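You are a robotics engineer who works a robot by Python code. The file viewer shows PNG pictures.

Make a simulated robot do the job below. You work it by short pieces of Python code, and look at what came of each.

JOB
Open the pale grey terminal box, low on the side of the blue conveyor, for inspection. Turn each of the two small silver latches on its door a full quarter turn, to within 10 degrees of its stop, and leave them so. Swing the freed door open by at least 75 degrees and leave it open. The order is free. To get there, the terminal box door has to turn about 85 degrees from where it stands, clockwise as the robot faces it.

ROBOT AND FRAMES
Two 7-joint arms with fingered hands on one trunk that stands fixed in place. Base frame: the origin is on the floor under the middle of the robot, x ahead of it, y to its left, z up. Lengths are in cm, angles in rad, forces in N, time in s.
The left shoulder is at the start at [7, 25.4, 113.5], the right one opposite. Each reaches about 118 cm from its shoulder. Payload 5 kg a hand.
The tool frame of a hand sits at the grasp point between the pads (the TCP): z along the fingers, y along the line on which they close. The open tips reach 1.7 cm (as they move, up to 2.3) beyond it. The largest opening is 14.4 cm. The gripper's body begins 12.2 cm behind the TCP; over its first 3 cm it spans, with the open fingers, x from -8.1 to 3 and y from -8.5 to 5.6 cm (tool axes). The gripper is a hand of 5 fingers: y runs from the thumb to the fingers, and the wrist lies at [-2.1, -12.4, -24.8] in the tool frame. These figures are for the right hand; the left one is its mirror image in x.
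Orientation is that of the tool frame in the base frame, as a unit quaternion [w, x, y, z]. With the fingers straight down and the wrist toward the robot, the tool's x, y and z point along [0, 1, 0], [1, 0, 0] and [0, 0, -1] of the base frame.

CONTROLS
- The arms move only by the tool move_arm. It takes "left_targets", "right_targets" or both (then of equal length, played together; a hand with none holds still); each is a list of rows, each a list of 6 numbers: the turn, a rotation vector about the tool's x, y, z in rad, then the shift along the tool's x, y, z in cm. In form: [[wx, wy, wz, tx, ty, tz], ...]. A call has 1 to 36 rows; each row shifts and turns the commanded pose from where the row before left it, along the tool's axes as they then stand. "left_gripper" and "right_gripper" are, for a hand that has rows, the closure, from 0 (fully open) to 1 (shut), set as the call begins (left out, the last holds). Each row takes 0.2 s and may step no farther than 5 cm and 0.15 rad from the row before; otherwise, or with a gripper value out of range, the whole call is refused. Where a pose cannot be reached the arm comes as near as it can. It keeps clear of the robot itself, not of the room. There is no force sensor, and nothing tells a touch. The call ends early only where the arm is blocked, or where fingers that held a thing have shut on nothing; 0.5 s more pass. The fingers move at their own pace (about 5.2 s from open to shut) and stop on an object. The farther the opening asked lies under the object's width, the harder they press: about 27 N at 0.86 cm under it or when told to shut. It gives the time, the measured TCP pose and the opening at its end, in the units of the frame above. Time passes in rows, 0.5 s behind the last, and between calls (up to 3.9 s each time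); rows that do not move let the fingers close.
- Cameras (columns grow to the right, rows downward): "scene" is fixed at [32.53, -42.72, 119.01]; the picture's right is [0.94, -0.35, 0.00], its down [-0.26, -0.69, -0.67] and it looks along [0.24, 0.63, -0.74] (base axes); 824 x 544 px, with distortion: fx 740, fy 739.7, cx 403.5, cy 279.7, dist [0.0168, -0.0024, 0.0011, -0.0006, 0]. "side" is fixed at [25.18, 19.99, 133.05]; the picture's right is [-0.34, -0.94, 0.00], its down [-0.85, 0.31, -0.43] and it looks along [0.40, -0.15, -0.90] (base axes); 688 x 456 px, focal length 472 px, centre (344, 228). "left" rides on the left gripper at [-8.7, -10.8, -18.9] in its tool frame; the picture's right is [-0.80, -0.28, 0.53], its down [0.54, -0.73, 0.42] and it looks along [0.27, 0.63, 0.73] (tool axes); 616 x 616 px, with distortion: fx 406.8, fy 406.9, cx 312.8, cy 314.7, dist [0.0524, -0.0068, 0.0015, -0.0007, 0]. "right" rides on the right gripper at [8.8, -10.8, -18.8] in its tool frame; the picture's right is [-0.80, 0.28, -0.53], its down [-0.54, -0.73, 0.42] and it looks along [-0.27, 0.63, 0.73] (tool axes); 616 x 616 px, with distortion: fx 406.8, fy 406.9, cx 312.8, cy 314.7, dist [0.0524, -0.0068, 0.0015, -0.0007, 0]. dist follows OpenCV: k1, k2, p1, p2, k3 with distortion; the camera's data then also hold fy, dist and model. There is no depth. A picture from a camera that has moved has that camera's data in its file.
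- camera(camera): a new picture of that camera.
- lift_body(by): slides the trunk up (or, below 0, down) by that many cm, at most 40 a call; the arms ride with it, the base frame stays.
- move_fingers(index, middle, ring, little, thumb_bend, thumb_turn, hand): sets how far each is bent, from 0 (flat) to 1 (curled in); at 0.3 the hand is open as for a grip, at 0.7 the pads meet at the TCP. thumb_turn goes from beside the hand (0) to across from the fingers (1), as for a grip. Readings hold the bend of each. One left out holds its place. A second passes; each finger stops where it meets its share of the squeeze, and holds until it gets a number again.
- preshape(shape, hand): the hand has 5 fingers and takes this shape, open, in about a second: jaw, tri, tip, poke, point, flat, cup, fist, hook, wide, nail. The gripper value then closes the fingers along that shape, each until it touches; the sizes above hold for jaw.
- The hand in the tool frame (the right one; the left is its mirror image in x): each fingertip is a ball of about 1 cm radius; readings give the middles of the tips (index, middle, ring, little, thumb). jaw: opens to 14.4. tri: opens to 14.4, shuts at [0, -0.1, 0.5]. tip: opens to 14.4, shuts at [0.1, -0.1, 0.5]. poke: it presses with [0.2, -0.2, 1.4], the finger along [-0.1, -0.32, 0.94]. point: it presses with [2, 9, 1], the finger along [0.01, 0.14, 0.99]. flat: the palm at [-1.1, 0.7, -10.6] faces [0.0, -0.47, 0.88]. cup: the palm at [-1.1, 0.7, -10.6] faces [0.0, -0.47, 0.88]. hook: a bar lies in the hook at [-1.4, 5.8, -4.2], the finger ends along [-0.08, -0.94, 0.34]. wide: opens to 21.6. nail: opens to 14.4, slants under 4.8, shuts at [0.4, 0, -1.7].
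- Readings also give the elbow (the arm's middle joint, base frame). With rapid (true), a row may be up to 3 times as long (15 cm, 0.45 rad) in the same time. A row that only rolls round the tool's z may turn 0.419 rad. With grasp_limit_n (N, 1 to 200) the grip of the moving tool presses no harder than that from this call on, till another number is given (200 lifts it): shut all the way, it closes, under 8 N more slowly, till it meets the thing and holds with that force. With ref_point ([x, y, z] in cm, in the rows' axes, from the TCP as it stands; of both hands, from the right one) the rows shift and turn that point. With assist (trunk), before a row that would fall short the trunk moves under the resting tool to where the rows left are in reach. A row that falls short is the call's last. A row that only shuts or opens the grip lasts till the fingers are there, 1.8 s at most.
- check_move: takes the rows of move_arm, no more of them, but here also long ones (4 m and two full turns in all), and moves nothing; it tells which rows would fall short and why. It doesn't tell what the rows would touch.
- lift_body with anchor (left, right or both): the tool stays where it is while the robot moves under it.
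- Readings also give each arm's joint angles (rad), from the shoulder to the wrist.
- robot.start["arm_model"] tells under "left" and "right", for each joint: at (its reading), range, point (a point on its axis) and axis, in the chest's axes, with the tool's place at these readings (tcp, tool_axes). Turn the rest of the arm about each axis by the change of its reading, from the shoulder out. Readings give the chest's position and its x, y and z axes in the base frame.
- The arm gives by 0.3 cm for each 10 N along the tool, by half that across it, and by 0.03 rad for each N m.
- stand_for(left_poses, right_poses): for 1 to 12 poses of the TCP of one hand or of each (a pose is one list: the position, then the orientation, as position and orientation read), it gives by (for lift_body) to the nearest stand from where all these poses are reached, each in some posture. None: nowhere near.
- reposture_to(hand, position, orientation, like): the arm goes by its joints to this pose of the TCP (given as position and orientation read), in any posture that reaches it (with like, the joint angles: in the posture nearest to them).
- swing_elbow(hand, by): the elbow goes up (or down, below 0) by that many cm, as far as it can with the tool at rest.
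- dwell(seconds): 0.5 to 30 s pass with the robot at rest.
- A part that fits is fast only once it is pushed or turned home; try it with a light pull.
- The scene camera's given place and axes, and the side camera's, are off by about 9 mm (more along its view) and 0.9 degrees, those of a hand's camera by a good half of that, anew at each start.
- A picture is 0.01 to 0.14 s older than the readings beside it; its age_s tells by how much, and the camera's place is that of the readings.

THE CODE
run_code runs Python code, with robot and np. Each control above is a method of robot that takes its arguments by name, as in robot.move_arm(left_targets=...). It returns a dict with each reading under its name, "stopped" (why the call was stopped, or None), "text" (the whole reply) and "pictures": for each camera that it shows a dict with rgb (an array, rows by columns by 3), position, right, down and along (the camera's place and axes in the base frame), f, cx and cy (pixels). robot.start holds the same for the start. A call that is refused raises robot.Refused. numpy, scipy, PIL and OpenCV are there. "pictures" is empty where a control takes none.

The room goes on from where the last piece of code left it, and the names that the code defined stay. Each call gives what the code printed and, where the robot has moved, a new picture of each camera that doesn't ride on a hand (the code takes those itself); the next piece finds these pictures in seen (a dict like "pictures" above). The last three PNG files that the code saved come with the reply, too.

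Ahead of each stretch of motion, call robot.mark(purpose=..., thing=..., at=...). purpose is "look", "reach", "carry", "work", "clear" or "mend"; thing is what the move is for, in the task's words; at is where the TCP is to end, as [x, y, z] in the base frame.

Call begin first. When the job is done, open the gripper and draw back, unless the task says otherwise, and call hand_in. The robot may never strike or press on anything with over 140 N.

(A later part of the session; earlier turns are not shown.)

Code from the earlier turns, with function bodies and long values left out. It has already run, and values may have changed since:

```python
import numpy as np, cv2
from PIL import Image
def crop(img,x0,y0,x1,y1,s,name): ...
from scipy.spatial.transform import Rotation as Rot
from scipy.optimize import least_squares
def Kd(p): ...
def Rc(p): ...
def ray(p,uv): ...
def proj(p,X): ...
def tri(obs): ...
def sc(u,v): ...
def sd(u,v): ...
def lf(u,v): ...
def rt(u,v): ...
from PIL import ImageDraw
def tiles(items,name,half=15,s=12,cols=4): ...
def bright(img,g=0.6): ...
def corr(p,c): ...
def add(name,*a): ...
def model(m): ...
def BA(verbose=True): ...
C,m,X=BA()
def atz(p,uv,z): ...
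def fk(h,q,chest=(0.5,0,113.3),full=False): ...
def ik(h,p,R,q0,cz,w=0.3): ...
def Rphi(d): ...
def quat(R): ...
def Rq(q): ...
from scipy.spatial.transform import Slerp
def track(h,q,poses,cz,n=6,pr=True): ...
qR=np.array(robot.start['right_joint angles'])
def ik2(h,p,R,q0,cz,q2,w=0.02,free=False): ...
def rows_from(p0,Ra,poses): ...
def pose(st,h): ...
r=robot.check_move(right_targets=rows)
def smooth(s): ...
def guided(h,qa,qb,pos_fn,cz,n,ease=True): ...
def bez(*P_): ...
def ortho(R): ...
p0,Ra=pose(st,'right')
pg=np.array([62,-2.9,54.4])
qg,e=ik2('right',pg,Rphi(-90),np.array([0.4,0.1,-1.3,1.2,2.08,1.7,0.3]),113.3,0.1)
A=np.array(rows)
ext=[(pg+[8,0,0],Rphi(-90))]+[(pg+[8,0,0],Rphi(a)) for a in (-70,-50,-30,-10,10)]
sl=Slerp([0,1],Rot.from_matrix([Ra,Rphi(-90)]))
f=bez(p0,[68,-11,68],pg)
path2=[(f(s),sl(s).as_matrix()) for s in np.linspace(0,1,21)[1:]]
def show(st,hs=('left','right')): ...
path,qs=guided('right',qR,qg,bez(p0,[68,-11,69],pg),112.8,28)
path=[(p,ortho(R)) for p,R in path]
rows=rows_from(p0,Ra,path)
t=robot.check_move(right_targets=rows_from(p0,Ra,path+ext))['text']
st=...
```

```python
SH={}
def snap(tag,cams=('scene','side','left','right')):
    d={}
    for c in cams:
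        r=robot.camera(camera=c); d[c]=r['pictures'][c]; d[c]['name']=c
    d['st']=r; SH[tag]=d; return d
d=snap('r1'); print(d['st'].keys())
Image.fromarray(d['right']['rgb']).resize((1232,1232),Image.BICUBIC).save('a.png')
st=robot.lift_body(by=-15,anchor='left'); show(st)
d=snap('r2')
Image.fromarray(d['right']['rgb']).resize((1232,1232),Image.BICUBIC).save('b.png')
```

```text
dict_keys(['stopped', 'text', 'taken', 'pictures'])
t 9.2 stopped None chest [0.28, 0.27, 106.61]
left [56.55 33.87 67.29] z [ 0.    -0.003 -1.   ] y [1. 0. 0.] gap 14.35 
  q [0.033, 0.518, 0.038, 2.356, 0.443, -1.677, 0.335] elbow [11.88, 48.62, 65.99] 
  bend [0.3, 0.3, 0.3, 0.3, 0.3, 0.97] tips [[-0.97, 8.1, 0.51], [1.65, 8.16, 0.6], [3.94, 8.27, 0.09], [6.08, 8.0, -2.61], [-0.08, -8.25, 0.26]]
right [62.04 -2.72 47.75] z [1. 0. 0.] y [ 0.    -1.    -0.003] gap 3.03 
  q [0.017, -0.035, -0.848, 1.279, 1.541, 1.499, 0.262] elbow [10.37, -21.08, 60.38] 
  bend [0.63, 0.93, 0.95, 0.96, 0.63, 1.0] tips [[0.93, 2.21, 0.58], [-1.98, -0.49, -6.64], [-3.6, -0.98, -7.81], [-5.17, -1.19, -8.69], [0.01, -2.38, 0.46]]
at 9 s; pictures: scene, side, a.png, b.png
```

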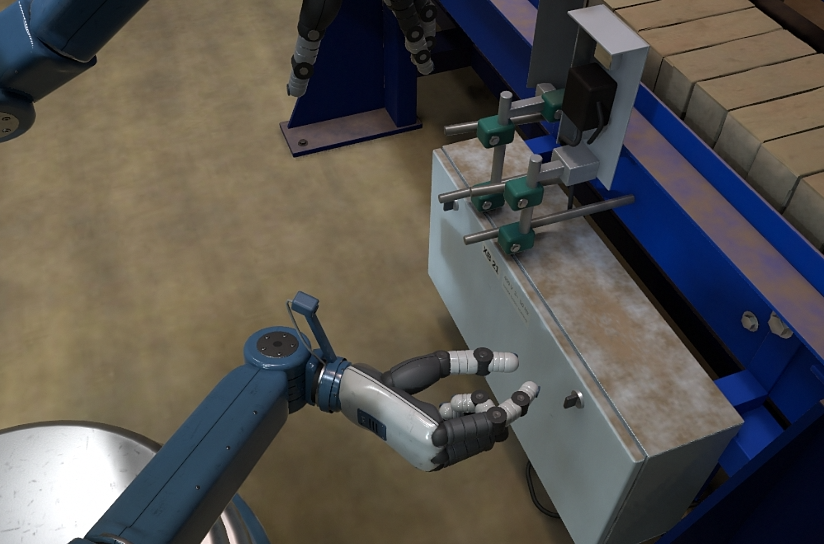

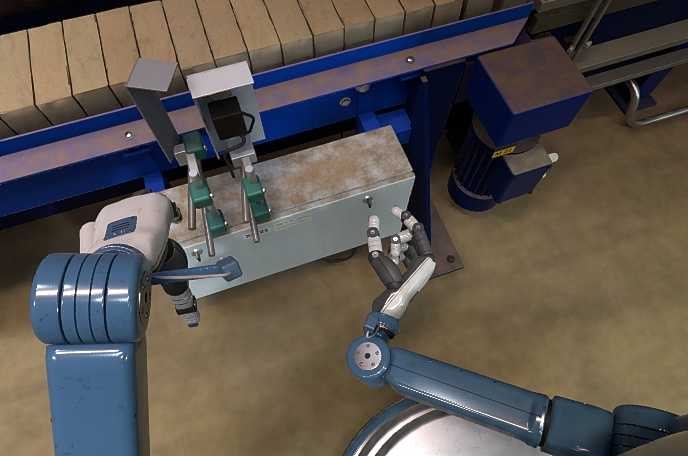

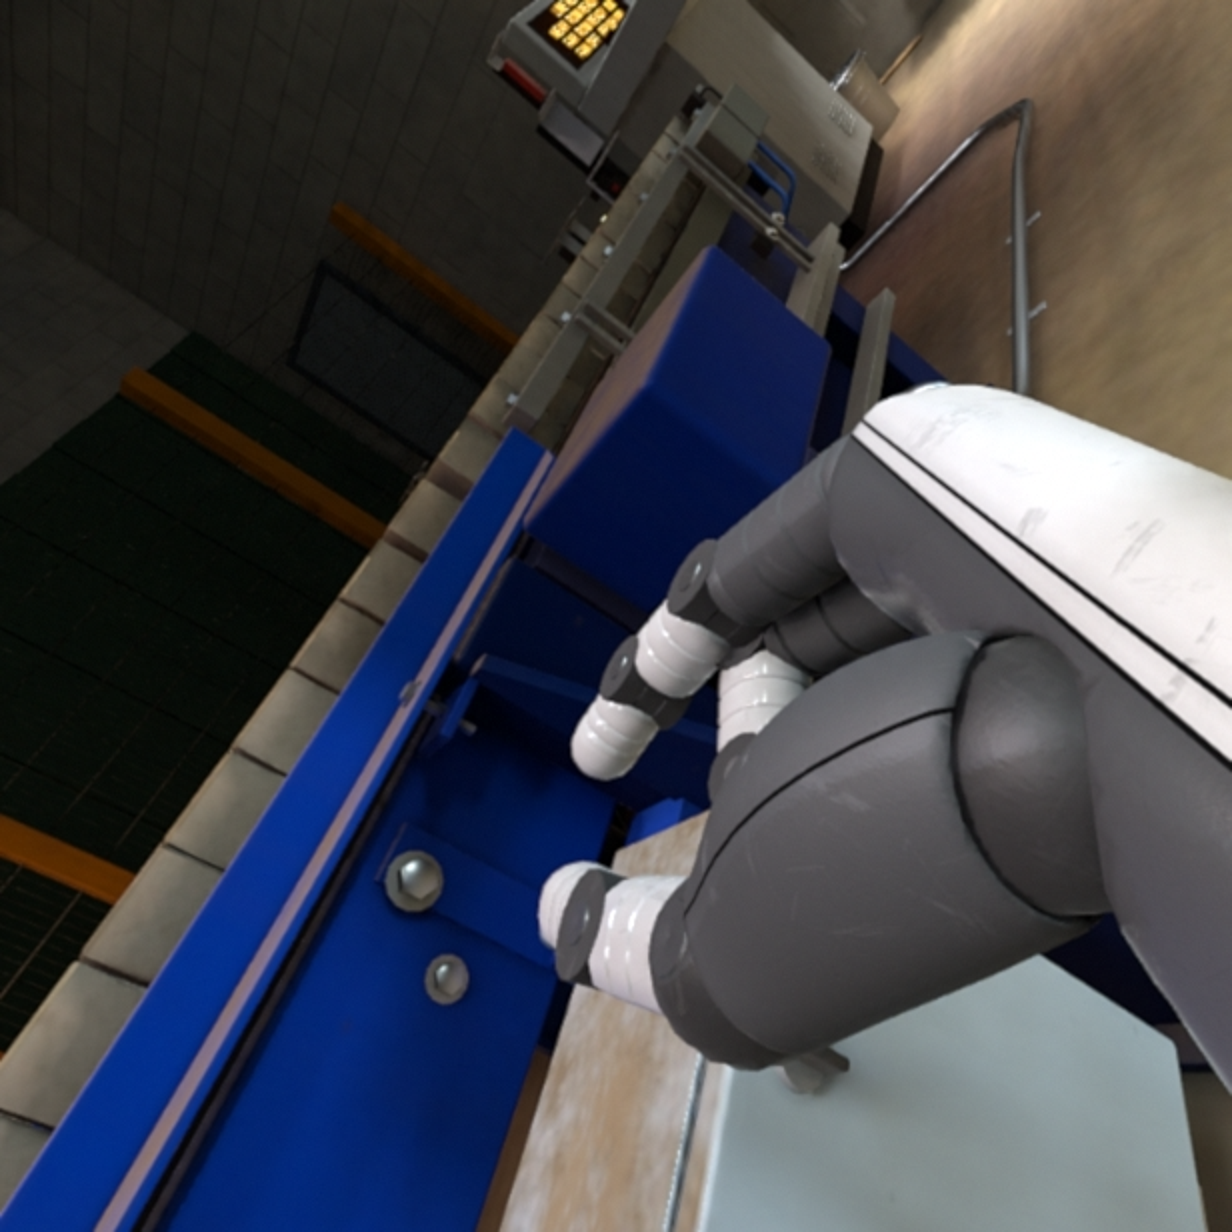

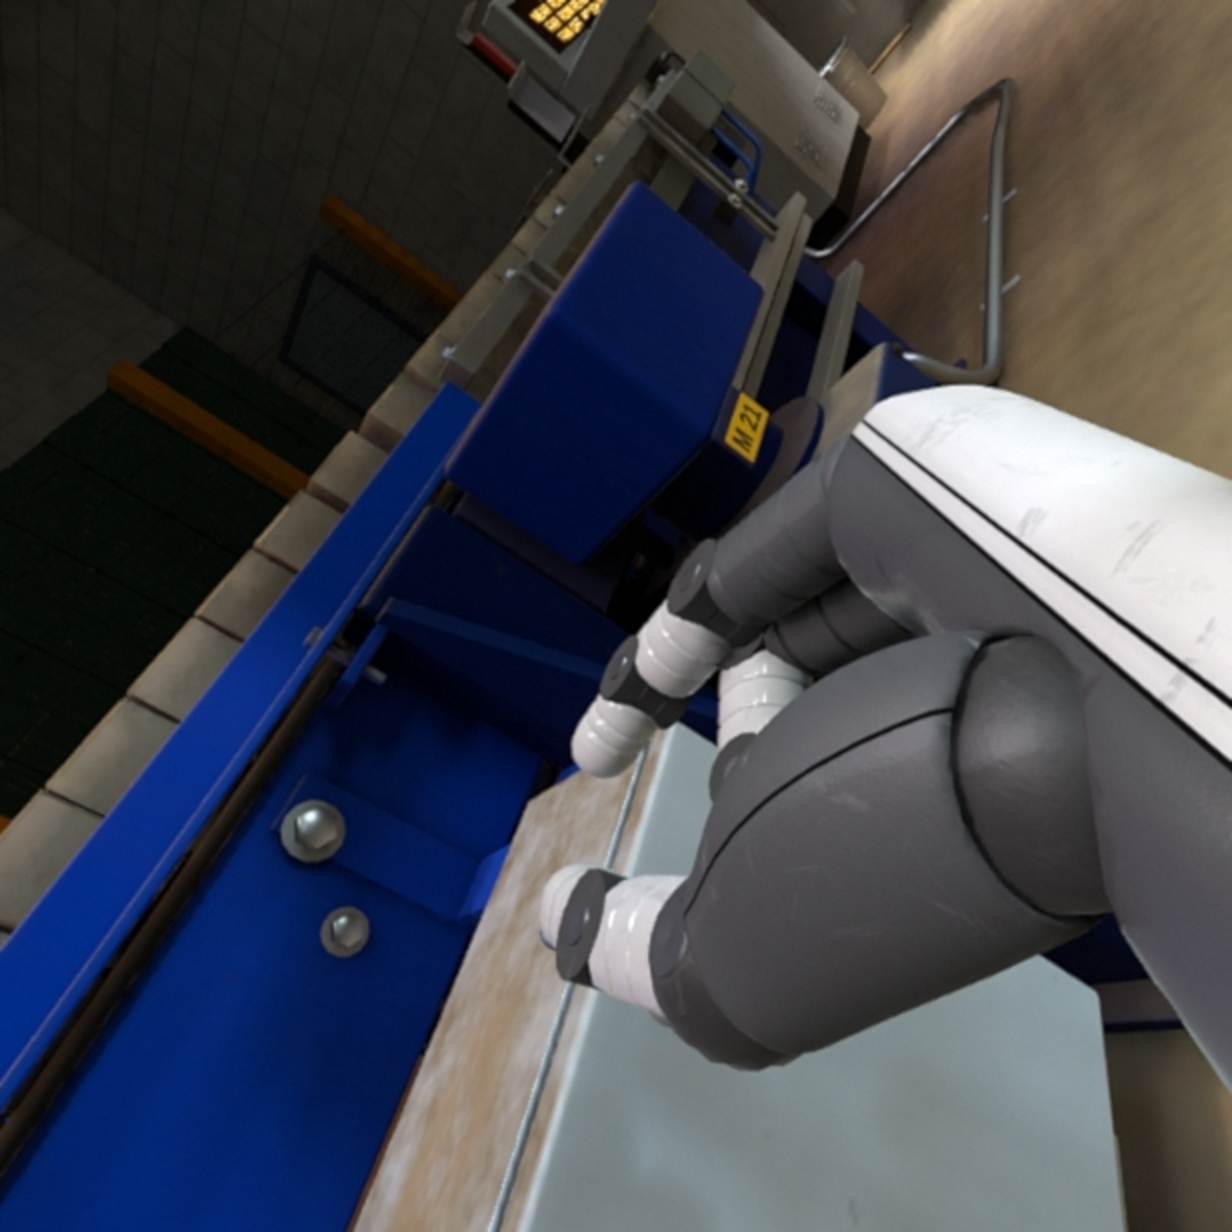

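```python
print(st['text'][-600:])
SH['r2']['st']=st
SH['r1']['st']=dict(st,right_position=[62.08,-2.58,54.24])
def tipsW(st,h):
    p,R=pose(st,h); return p+np.array(st[h+'_fingertips'])@R.T
def marked(p,pts,rad=None):
    return proj(corr(p,C[p['name']]),pts)
def tiles2(items,name,half=20,s=9,cols=3,g=0.75):
    # items: (pic, centre3d, [(pt,radius_cm)], [polylines])
    W=2*half*s; rows=(len(items)+cols-1)//cols; out=Image.new('RGB',(cols*W,rows*W))
    for i,it in enumerate(items):
        p,c,balls=it[:3]; lines=it[3] if len(it)>3 else []
        pc=corr(p,C[p['name']]); u,v=np.round(proj(pc,c)[0]).astype(int)
        im=Image.fromarray(bright(p['rgb'],g)).crop((u-half,v-half,u+half,v+half)).resize((W,W),Image.BICUBIC); d=ImageDraw.Draw(im)
        T=lambda uv:((uv[0]-(u-half)+.5)*s,(uv[1]-(v-half)+.5)*s)
        stp=5 if s>=8 else 10 if s>=4 else 20
        for k in range(u-half,u+half):
            if k%stp==0: x=(k-(u-half)+.5)*s; d.line([x,0,x,8],fill='red'); d.text((x-8,9),str(k),fill='yellow')
        for k in range(v-half,v+half):
            if k%stp==0: y=(k-(v-half)+.5)*s; d.line([0,y,8,y],fill='red'); d.text((10,y-5),str(k),fill='yellow')
        for b,r in balls:
            x,y=T(proj(pc,b)[0]); rr=r*p['f']/((b-pc['position'])@pc['along'])*s
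            d.ellipse([x-rr,y-rr,x+rr,y+rr],outline='red'); d.ellipse([x-1,y-1,x+1,y+1],fill='red')
        for ln in lines: d.line([T(a) for a in proj(pc,np.array(ln))],fill='lime')
        out.paste(im,((i%cols)*W,(i//cols)*W))
    out.save(name)
it=[]
for tag in ['r1','r2']:
    T=tipsW(SH[tag]['st'],'right')[[0,4]]
    for c in ['scene','side']: it.append((SH[tag][c],T.mean(0),[(t,1) for t in T]))
tiles2(it,'a.png',half=35,s=8,cols=2)
T=tipsW(st,'right')[[0,4]]; TL=tipsW(st,'left')
tiles2([(SH['r2']['right'],T[0],[(T[0],1)]),(SH['r2']['right'],T[1],[(T[1],1)]),(SH['r2']['left'],TL[0],[(t,1) for t in TL]),(SH['r2']['left'],TL[4],[(TL[4],1)]),(SH['r2']['scene'],TL[4],[(TL[4],1)]),(SH['r2']['scene'],TL[0],[(TL[0],1)]),(SH['r2']['side'],TL[4],[(TL[4],1)])],'b.png',half=32,s=5,cols=4)
tiles2([(SH[t]['right'],X[k],[(X[k],.1)]) for t,k in [('r1','BR'),('r2','BR'),('r2','TR'),('r1','kR'),('r2','kR'),('r1','b3'),('r2','b3'),('r1','Rwb')]],'c.png',half=16,s=10,cols=4)
```

```text
3
right_shape: tip
right_bend: [0.63, 0.93, 0.95, 0.96, 0.63, 1.0]
right_fingertips: [[0.93, 2.21, 0.58], [-1.98, -0.49, -6.64], [-3.6, -0.98, -7.81], [-5.17, -1.19, -8.69], [0.01, -2.38, 0.46]]
right_joint angles: [0.017, -0.035, -0.848, 1.279, 1.541, 1.499, 0.262]
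right_elbow: [10.37, -21.08, 60.38]
right hand out of reach, approached as far as the arm can: row 1 (row 1: the arm would meet the robot's body; short by 8.3 cm and 0.0 rad)
trunk travel left (down, up): [-16.5, 77.5]
chest position: [0.28, 0.27, 106.61]
chest axes: [[1.0, 0.0, -0.0031], [0.0, 1.0, -0.0018], [0.0031, 0.0018, 1.0]]
at 9 s; pictures: a.png, b.png, c.png
```

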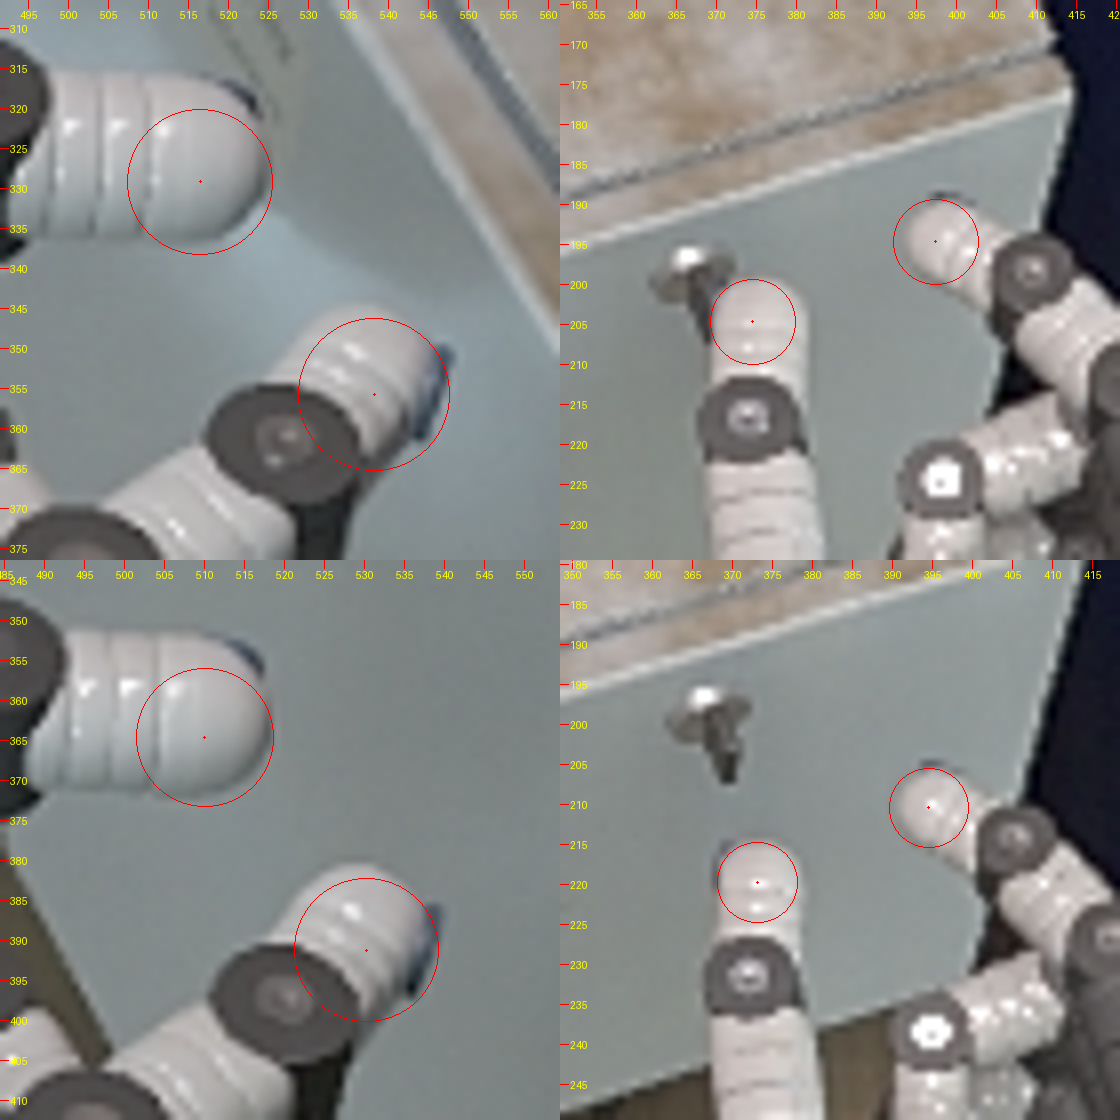

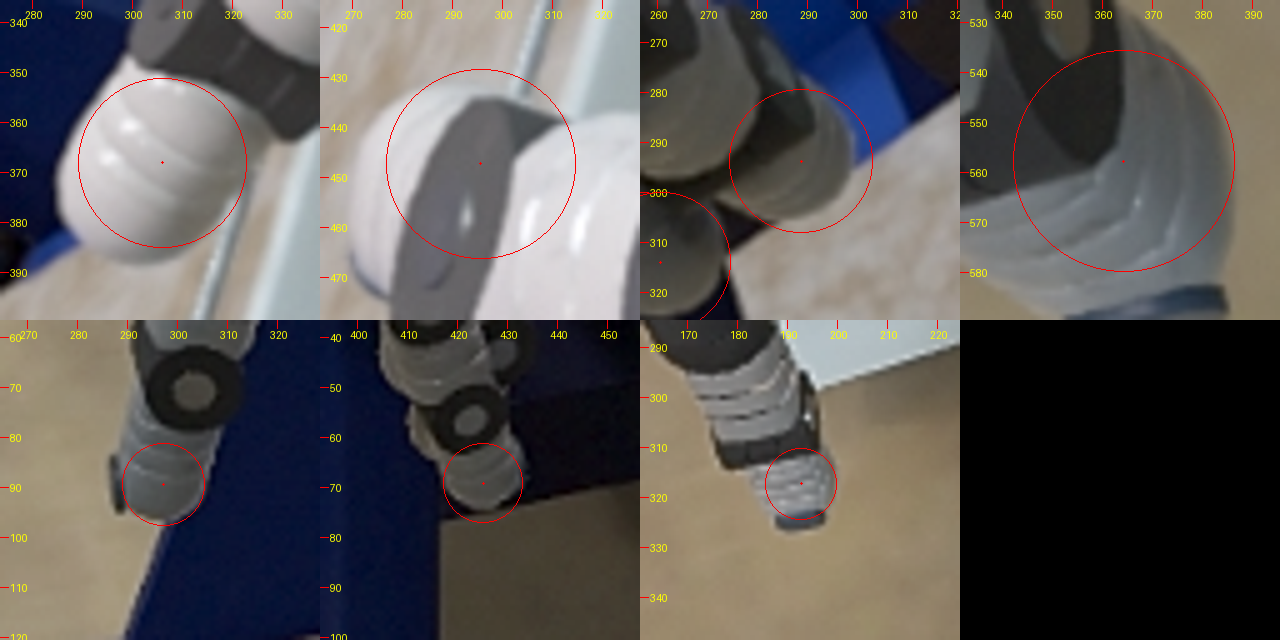

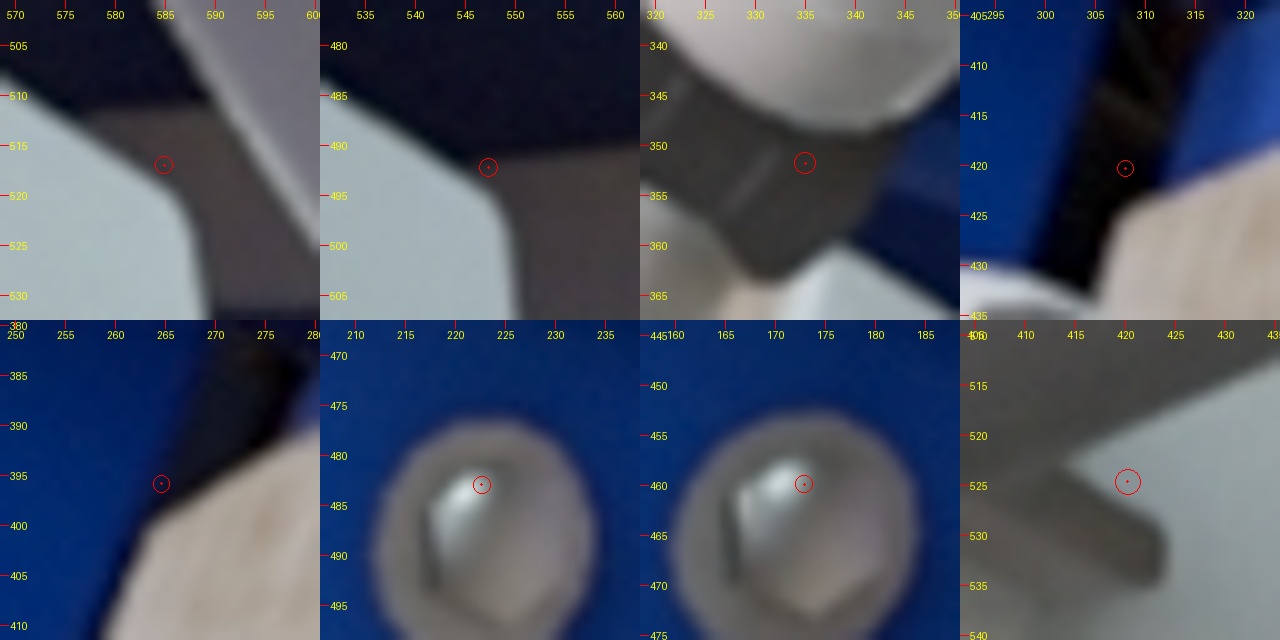

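```python
FIX={}
T1=tipsW(SH['r1']['st'],'right');T2=tipsW(SH['r2']['st'],'right')
FIX.update(i1=T1[0],t1=T1[4],i2=T2[0],t2=T2[4],li=TL[0],lt=TL[4])
a,b=SH['r1'],SH['r2']
add('t1',(a['scene'],514.6,326.0),(a['side'],375.2,205.2))
add('i1',(a['scene'],537.6,353.6),(a['side'],397.6,194.6))
add('t2',(b['scene'],508.3,361.3),(b['side'],373.1,220.0),(b['right'],289,453))
add('i2',(b['scene'],529.5,389.0),(b['side'],394.8,210.4),(b['right'],301.3,372.3))
add('lt',(b['scene'],296.8,88.2),(b['side'],191.7,316.5))
add('li',(b['scene'],424.8,67.0),(b['left'],285.5,292))
add('BR',(a['right'],587,520.7),(b['right'],548.8,495.8))
add('TR',(b['right'],338,359.5))
add('kR',(a['right'],307.5,424.3),(b['right'],263.3,400))
add('b3',(a['right'],223,489.3),(b['right'],172,465.3))
add('Rwb',(a['right'],423.7,532.3))
_model=model
def model(m):
    d=_model(m); d.update(FIX); return d
C,m,X=BA()
p0,Ra=pose(st,'right')
LR=(X['Rwt']+X['Rwb'])/2; print(LR)
for ph0 in (-90,-75):
    tgt=LR+[0,0,0]
    sl=Slerp([0,1],Rot.from_matrix([Ra,Rphi(ph0)])); f=bez(p0,tgt-[7,0,0],tgt)
    pth=[(f(s),sl(s).as_matrix()) for s in np.linspace(0,1,9)[1:]]+[(tgt,Rphi(a)) for a in np.linspace(ph0,ph0+115,13)[1:]]
    print(robot.check_move(right_targets=rows_from(p0,Ra,pth))['text'])
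```

```text
cost 63.62072532684852
scene [ 0.4  -0.47  0.1 ] [0.1  0.28 0.08]
side [ 0.1  -0.08  0.65] [ 0.33 -0.16  0.4 ]
left [ 0.2  -0.83  0.08] [ 0.16  0.11 -0.3 ]
right [-0.05  0.07 -0.25] [ 0.33 -0.29  0.52]
x0 72.1 +- 0.069
y0 15.79 +- 0.063
z0 42.005 +- 0.089
psi -0.0 +- 0.002
W 60.476 +- 0.125
H 30.319 +- 0.145
Dp 15.017 +- 0.06
yR -18.798 +- 0.059
yL 20.326 +- 0.054
zl -3.362 +- 0.075
wp 1.963 +- 0.045
wh 0.996 +- 0.049
TR [ 72.09 -14.45  42.  ]
TL [72.11 46.03 42.  ]
BL [72.11 46.03 11.69]
BR [ 72.09 -14.45  11.69]
kR [ 87.1  -14.45  42.  ]
kL [87.13 46.02 42.  ]
Rwt [70.13 -3.01 39.64]
Rwb [70.13 -3.01 37.65]
Lwt [70.15 36.12 39.64]
Lwb [70.15 36.12 37.65]
Rd [71.89 -3.01 38.64]
Ld [71.91 36.12 38.64]
i1 [62.66 -4.79 55.16]
t1 [62.54 -0.2  54.26]
i2 [62.62 -4.93 48.67]
t2 [62.5  -0.34 47.77]
li [64.65 32.9  66.78]
lt [48.3  33.79 67.03]
b1 [91.01 40.09 57.43]
b2 [ 90.93 -18.76  57.58]
b3 [92.94 -4.94 47.4 ]
hood [83.63 15.32 75.77]
post1 [74.96 20.18 58.94]
post2 [74.86 29.47 62.51]
rod1 [67.62 23.16 44.  ]
rod3 [67.58 32.46 44.04]
rod4 [67.97 32.9  56.13]
[('kR', 'scene', array([ 1.1, -1.3])), ('kL', 'left', array([ 1.3, -0.2])), ('t2', 'right', array([1. , 0.2])), ('lt', 'scene', array([ 0.2, -0.9])), ('TR', 'right', array([-1.4, -2. ])), ('kR', 'right', array([1.2, 0.4])), ('kR', 'right', array([2.3, 0.8])), ('b3', 'right', array([-0.6, -0.9]))]
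[70.12832172 -3.00729059 38.64283073]
every row is in reach
right fingertips at the last pose, as now bent (base frame): [[70.7, -2.8, 36.2], [63.5, -1.3, 39.8], [62.3, -0.1, 40.9], [61.4, 1.3, 41.8], [70.5, -3.9, 40.7]]
every row is in reach
right fingertips at the last pose, as now bent (base frame): [[70.7, -2.2, 36.3], [63.5, -1.7, 40.2], [62.3, -0.8, 41.6], [61.4, 0.3, 42.8], [70.5, -4.5, 40.4]]
at 9 s; pictures: scene, side
```

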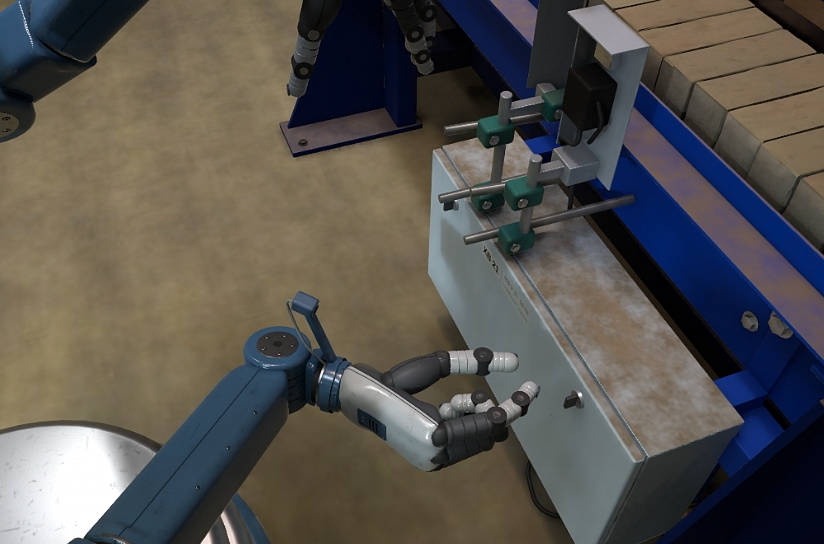

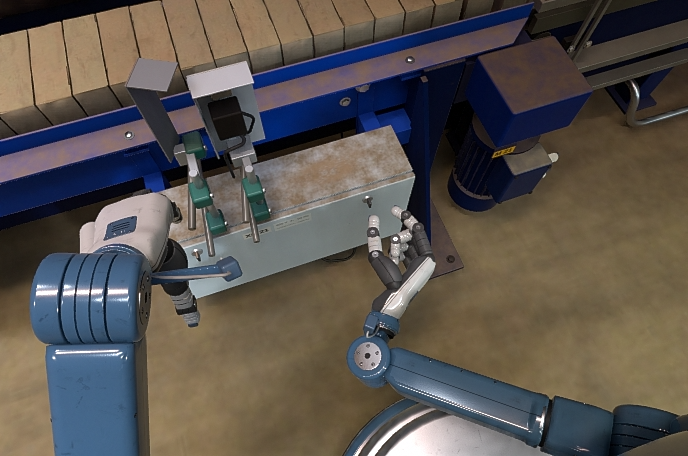

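```python
def curve(p0,Ra,ctrl,Rb,n,rot_end=1.0):
    sl=Slerp([0,1],Rot.from_matrix([Ra,Rb])); f=bez(p0,*ctrl); out=[]
    for s in np.linspace(0,1,n+1)[1:]:
        s=0.3*s+0.7*smooth(s); out.append((f(s),sl(min(1,s/rot_end)).as_matrix()))
    return out
def go(h,pth,**kw):
    global st
    rows=rows_from(*pose(st,h),pth)
    st=robot.move_arm(**{h+'_targets':rows},**kw)
    show(st,[h]); print([l for l in st['text'].split('\n') if not l.startswith(('left_','right_','t:','chest','trunk'))])
def mid(h):
    t=np.array(st[h+'_fingertips']); return (t[0]+t[4])/2
def wing(c,ang=0,door=None):
    # wire model of latch; c = wing tip centre
    u=Rot.from_rotvec([np.radians(ang),0,0]).apply([0,0,1.0]); ex=np.array([1,0,0.])
    L1=[c+u+1.55*ex,c+u,c-u,c-u+1.55*ex]
    L2=[c+1.55*ex+1.2*np.array([0,np.cos(a),np.sin(a)]) for a in np.linspace(0,2*np.pi,25)]
    return [L1,L2]
Rg=Rphi(-75); tgt=LR+[-1.8,0,0]-Rg@mid('right')
robot.mark(purpose='reach',thing='right silver latch',at=[70.1,-3.1,38.2])
go('right',curve(p0,Ra,[tgt-[4,0,-1],tgt],Rg,8),right_gripper=0.88)
d=snap('r3'); d['st']=st; T=tipsW(st,'right')[[0,4]]; print(T,T.mean(0))
tiles2([(d[c],LR,[(t,1) for t in T],wing(LR)) for c in ('scene','side','right')],'a.png',half=40,s=7,cols=2)
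```

```text
t 11.3 stopped None chest [0.26, 0.19, 106.68]
right [68.19 -2.79 38.04] z [ 1.    -0.002  0.007] y [-0.    -0.967 -0.254] gap 2.74 
  q [0.312, -0.037, -1.169, 0.897, 2.04, 1.553, 0.712] elbow [22.73, -20.35, 62.83] 
  bend [0.69, 0.99, 1.0, 1.0, 0.68, 1.0] tips [[0.96, 1.76, 0.27], [-1.97, -0.72, -7.77], [-3.58, -0.93, -8.91], [-5.12, -0.9, -9.63], [-0.12, -0.34, -0.04]]
["right joints allow a turn about the tool's z of: [3.84, -0.175]"]
[[68.452213   -4.73663091 38.52370696]
 [68.15103326 -2.43058581 38.00994949]] [68.30162313 -3.58360836 38.26682823]
at 12 s; pictures: scene, side, a.png
```

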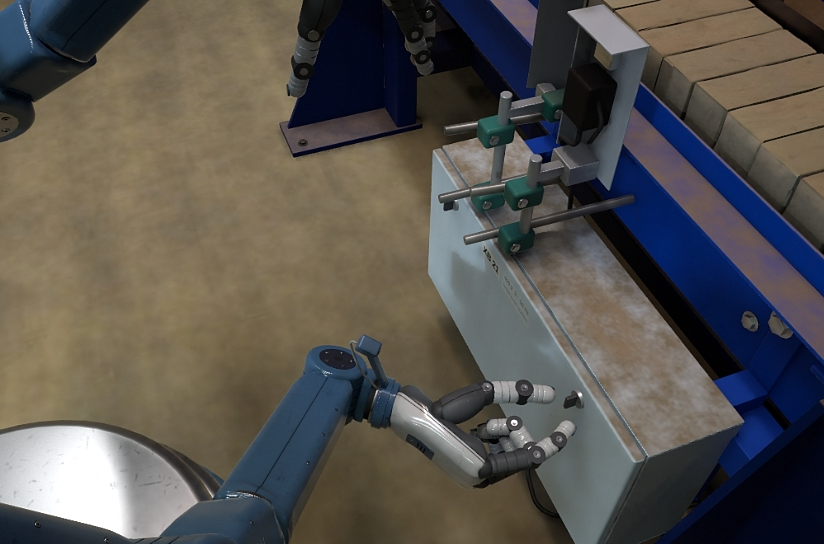

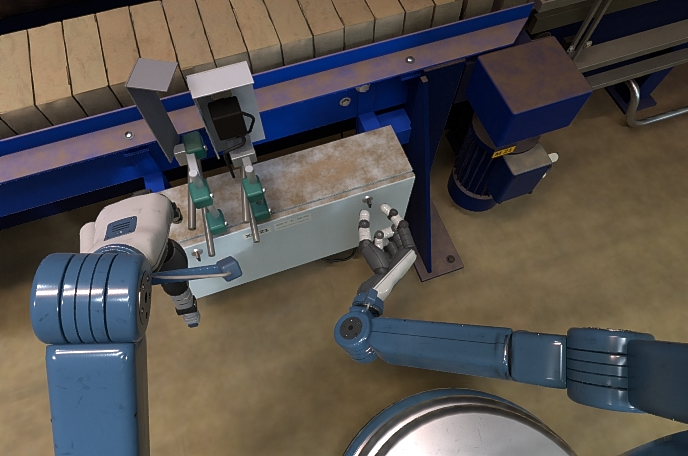

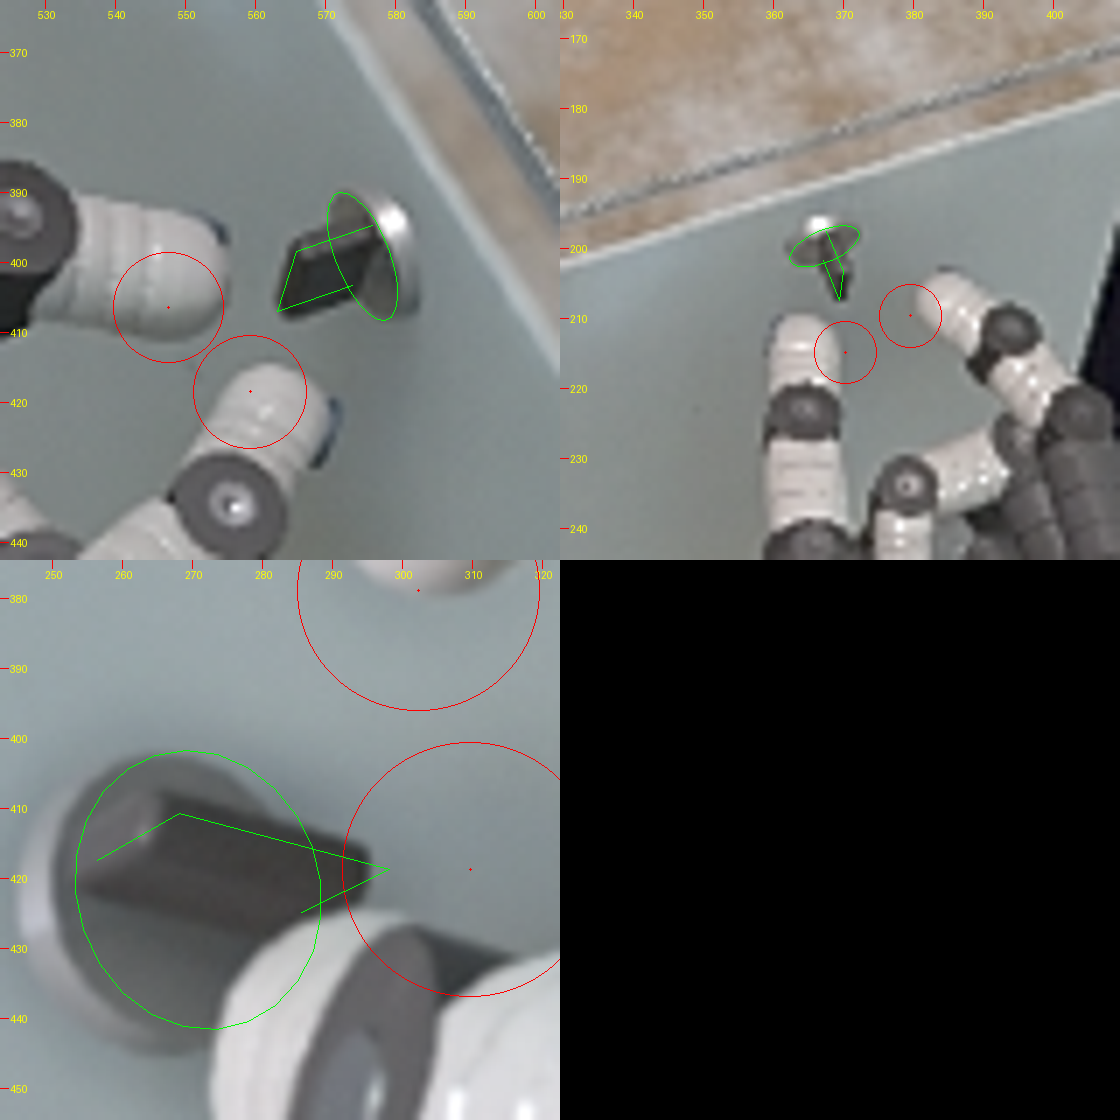

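```python
def now_tips(h):
    r=robot.check_move(**{h+'_targets':[[0,0,0,0,0,0]]})
    return np.array(r[h+' fingertips at the last pose, as now bent (base frame)'])
print(now_tips('right'))
def ctri(*obs): 
    Xx,e=tri([(corr(p,C[p['name']]),np.array([u,v],float)) for p,u,v in obs]); print(Xx.round(2),e); return Xx
d=snap('r3b'); d['st']=st
T=now_tips('right')[[0,4]]
tiles2([(d[c],(LR+T.mean(0))/2,[(t,1) for t in T],wing(LR)) for c in ('scene','side')],'a.png',half=28,s=10,cols=2)
tiles2([(d['right'],(LR+T.mean(0))/2,[(t,1) for t in T],wing(LR))],'b.png',half=75,s=7,cols=1)
```

```text
[[68.  -4.5 38.3]
 [59.6 -2.  36.2]
 [58.7 -1.3 34.7]
 [57.9 -0.7 33.1]
 [67.7 -2.5 38.3]]
at 15 s; pictures: scene, side, a.png, b.png
```

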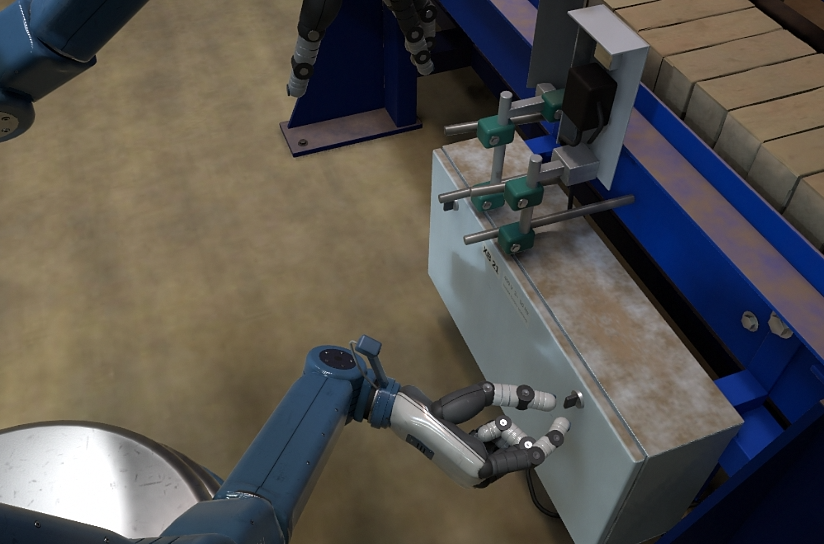

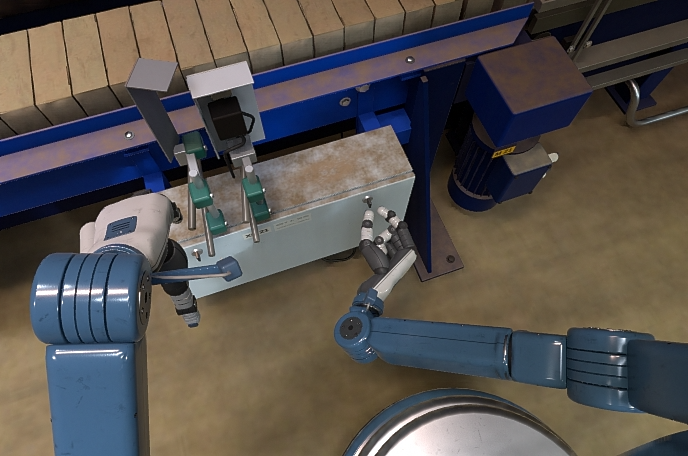

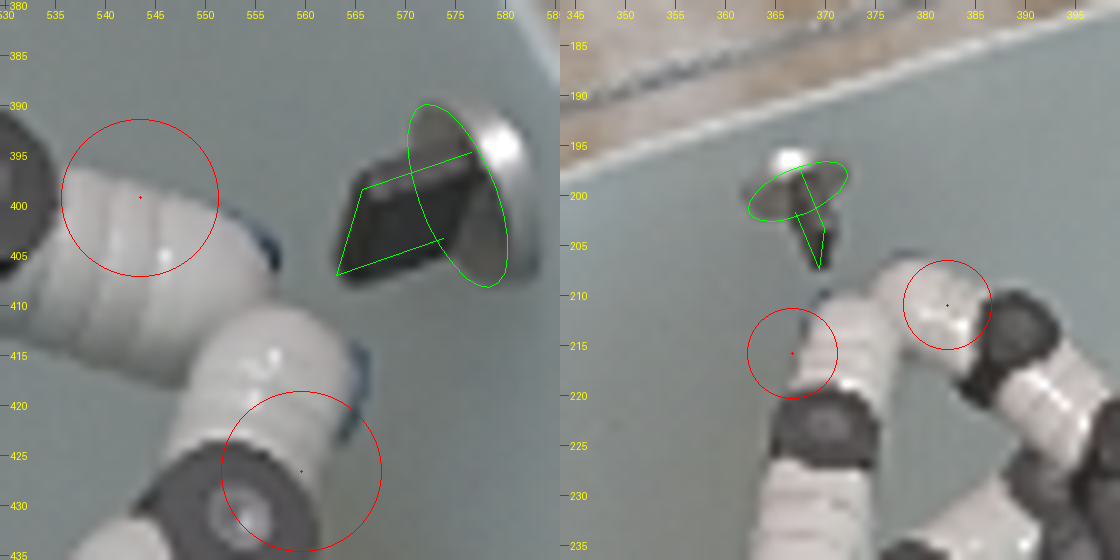

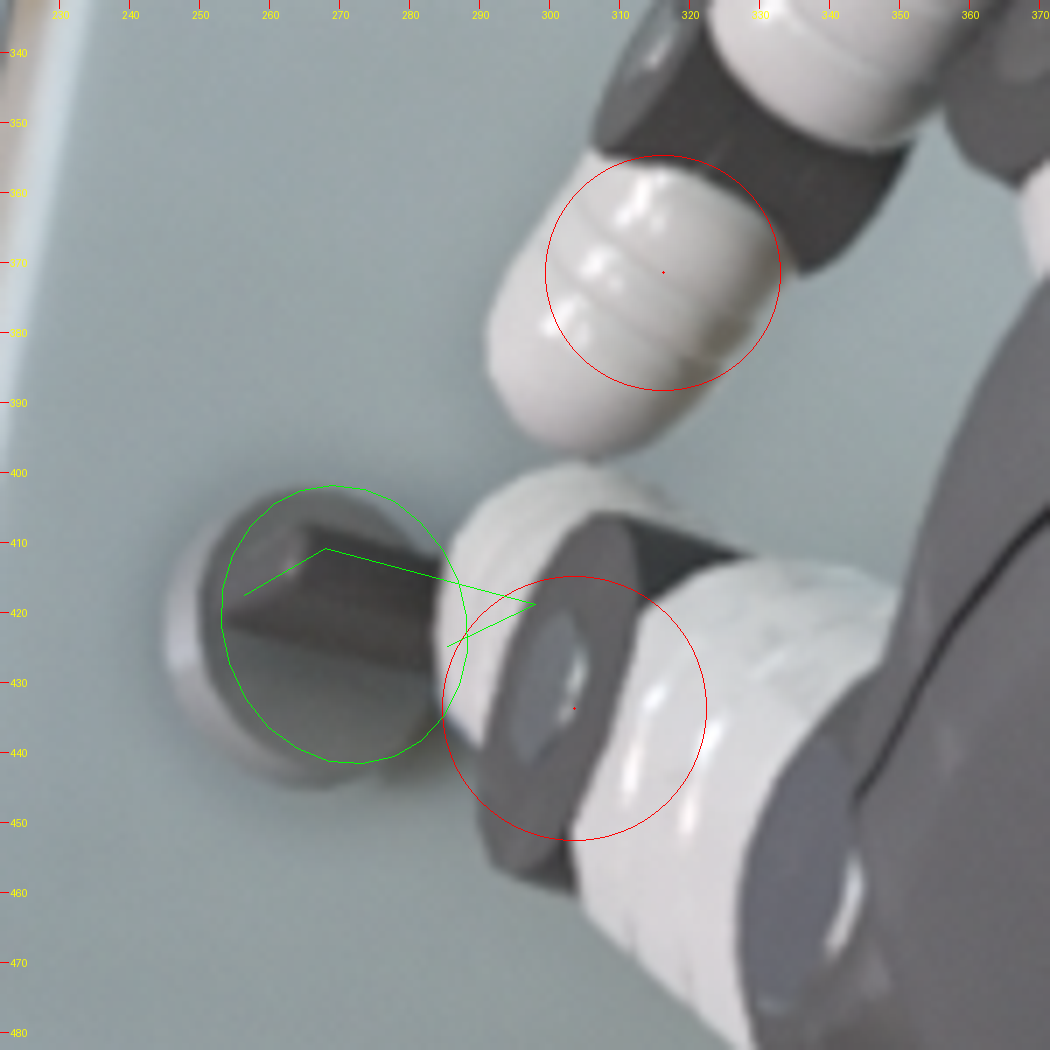

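```python
ctri((d['scene'],556.5,418),(d['side'],378.7,210.5),(d['right'],306,383))
ctri((d['scene'],549,409),(d['side'],372.7,214.5),(d['right'],303.5,418.5))
robot.mark(purpose='mend',thing='right silver latch',at=[68.2,-2.8,38.2])
p0,Ra=pose(st,'right')
go('right',[(p0+[0,-0.08,0.1],Ra),(p0+[0,-0.15,0.2],Ra),(p0+[0,-0.15,0.2],Ra),(p0+[0,-0.15,0.2],Ra)],right_gripper=0.80)
print(st['text'])
d=snap('r4'); d['st']=st; T=tipsW(st,'right')[[0,4]]; print(T,T.mean(0)); print(now_tips('right')[[0,4]])
tiles2([(d[c],(LR+T.mean(0))/2,[(t,1) for t in T],wing(LR)) for c in ('scene','side')],'a.png',half=28,s=10,cols=2)
tiles2([(d['right'],(LR+T.mean(0))/2,[(t,1) for t in T],wing(LR))],'b.png',half=75,s=7,cols=1)
```

```text
[68.3  -4.48 38.36] [array([ 0.5, -0.1]), array([-0. ,  0.4]), array([-0.4, -0.1])]
[68.12 -2.74 38.2 ] [array([-0.2, -1.3]), array([-1. , -0.4]), array([ 3.8, -6.1])]
t 16.3 stopped None chest [0.26, 0.19, 106.64]
right [68.1  -3.08 38.23] z [ 1.    -0.002  0.001] y [-0.001 -0.967 -0.254] gap 3.52 
  q [0.325, -0.021, -1.203, 0.918, 2.077, 1.573, 0.709] elbow [23.38, -21.19, 62.9] 
  bend [0.56, 0.95, 0.95, 0.96, 0.61, 1.0] tips [[0.62, 3.35, 0.81], [-2.09, -0.79, -7.07], [-3.64, -1.0, -7.92], [-5.18, -1.21, -8.7], [0.01, -2.71, 0.39]]
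["right joints allow a turn about the tool's z of: [3.84, -0.349]"]
t: 16.3
left_position: [56.75, 33.87, 67.14]
left_orientation: [0.001, 0.707, 0.707, -0.001]
left_finger_gap: 14.35
left_shape: jaw
left_bend: [0.3, 0.3, 0.3, 0.3, 0.3, 0.97]
left_fingertips: [[-0.97, 8.1, 0.51], [1.65, 8.16, 0.6], [3.94, 8.27, 0.09], [6.08, 8.0, -2.61], [-0.08, -8.25, 0.26]]
left_joint angles: [0.033, 0.52, 0.038, 2.356, 0.443, -1.676, 0.335]
left_elbow: [11.82, 48.48, 66.32]
right_position: [68.1, -3.08, 38.23]
right_orientation: [-0.09, 0.701, -0.091, 0.702]
right_finger_gap: 3.52
right_shape: tip
right_bend: [0.56, 0.95, 0.95, 0.96, 0.61, 1.0]
right_fingertips: [[0.62, 3.35, 0.81], [-2.09, -0.79, -7.07], [-3.64, -1.0, -7.92], [-5.18, -1.21, -8.7], [0.01, -2.71, 0.39]]
right_joint angles: [0.325, -0.021, -1.203, 0.918, 2.077, 1.573, 0.709]
right_elbow: [23.38, -21.19, 62.9]
right joints allow a turn about the tool's z of: [3.84, -0.349]
trunk travel left (down, up): [-16.5, 77.5]
chest position: [0.26, 0.19, 106.64]
chest axes: [[1.0, 0.0, -0.0036], [0.0, 1.0, -0.0018], [0.0036, 0.0018, 1.0]]
[[68.90492557 -6.4789457  37.98047452]
 [68.49329307 -0.46188835 38.92793407]] [68.69910932 -3.47041703 38.4542043 ]
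[[68.6 -6.3 38.1]
 [68.2 -0.5 38.9]]
at 17 s; pictures: scene, side, a.png, b.png
```

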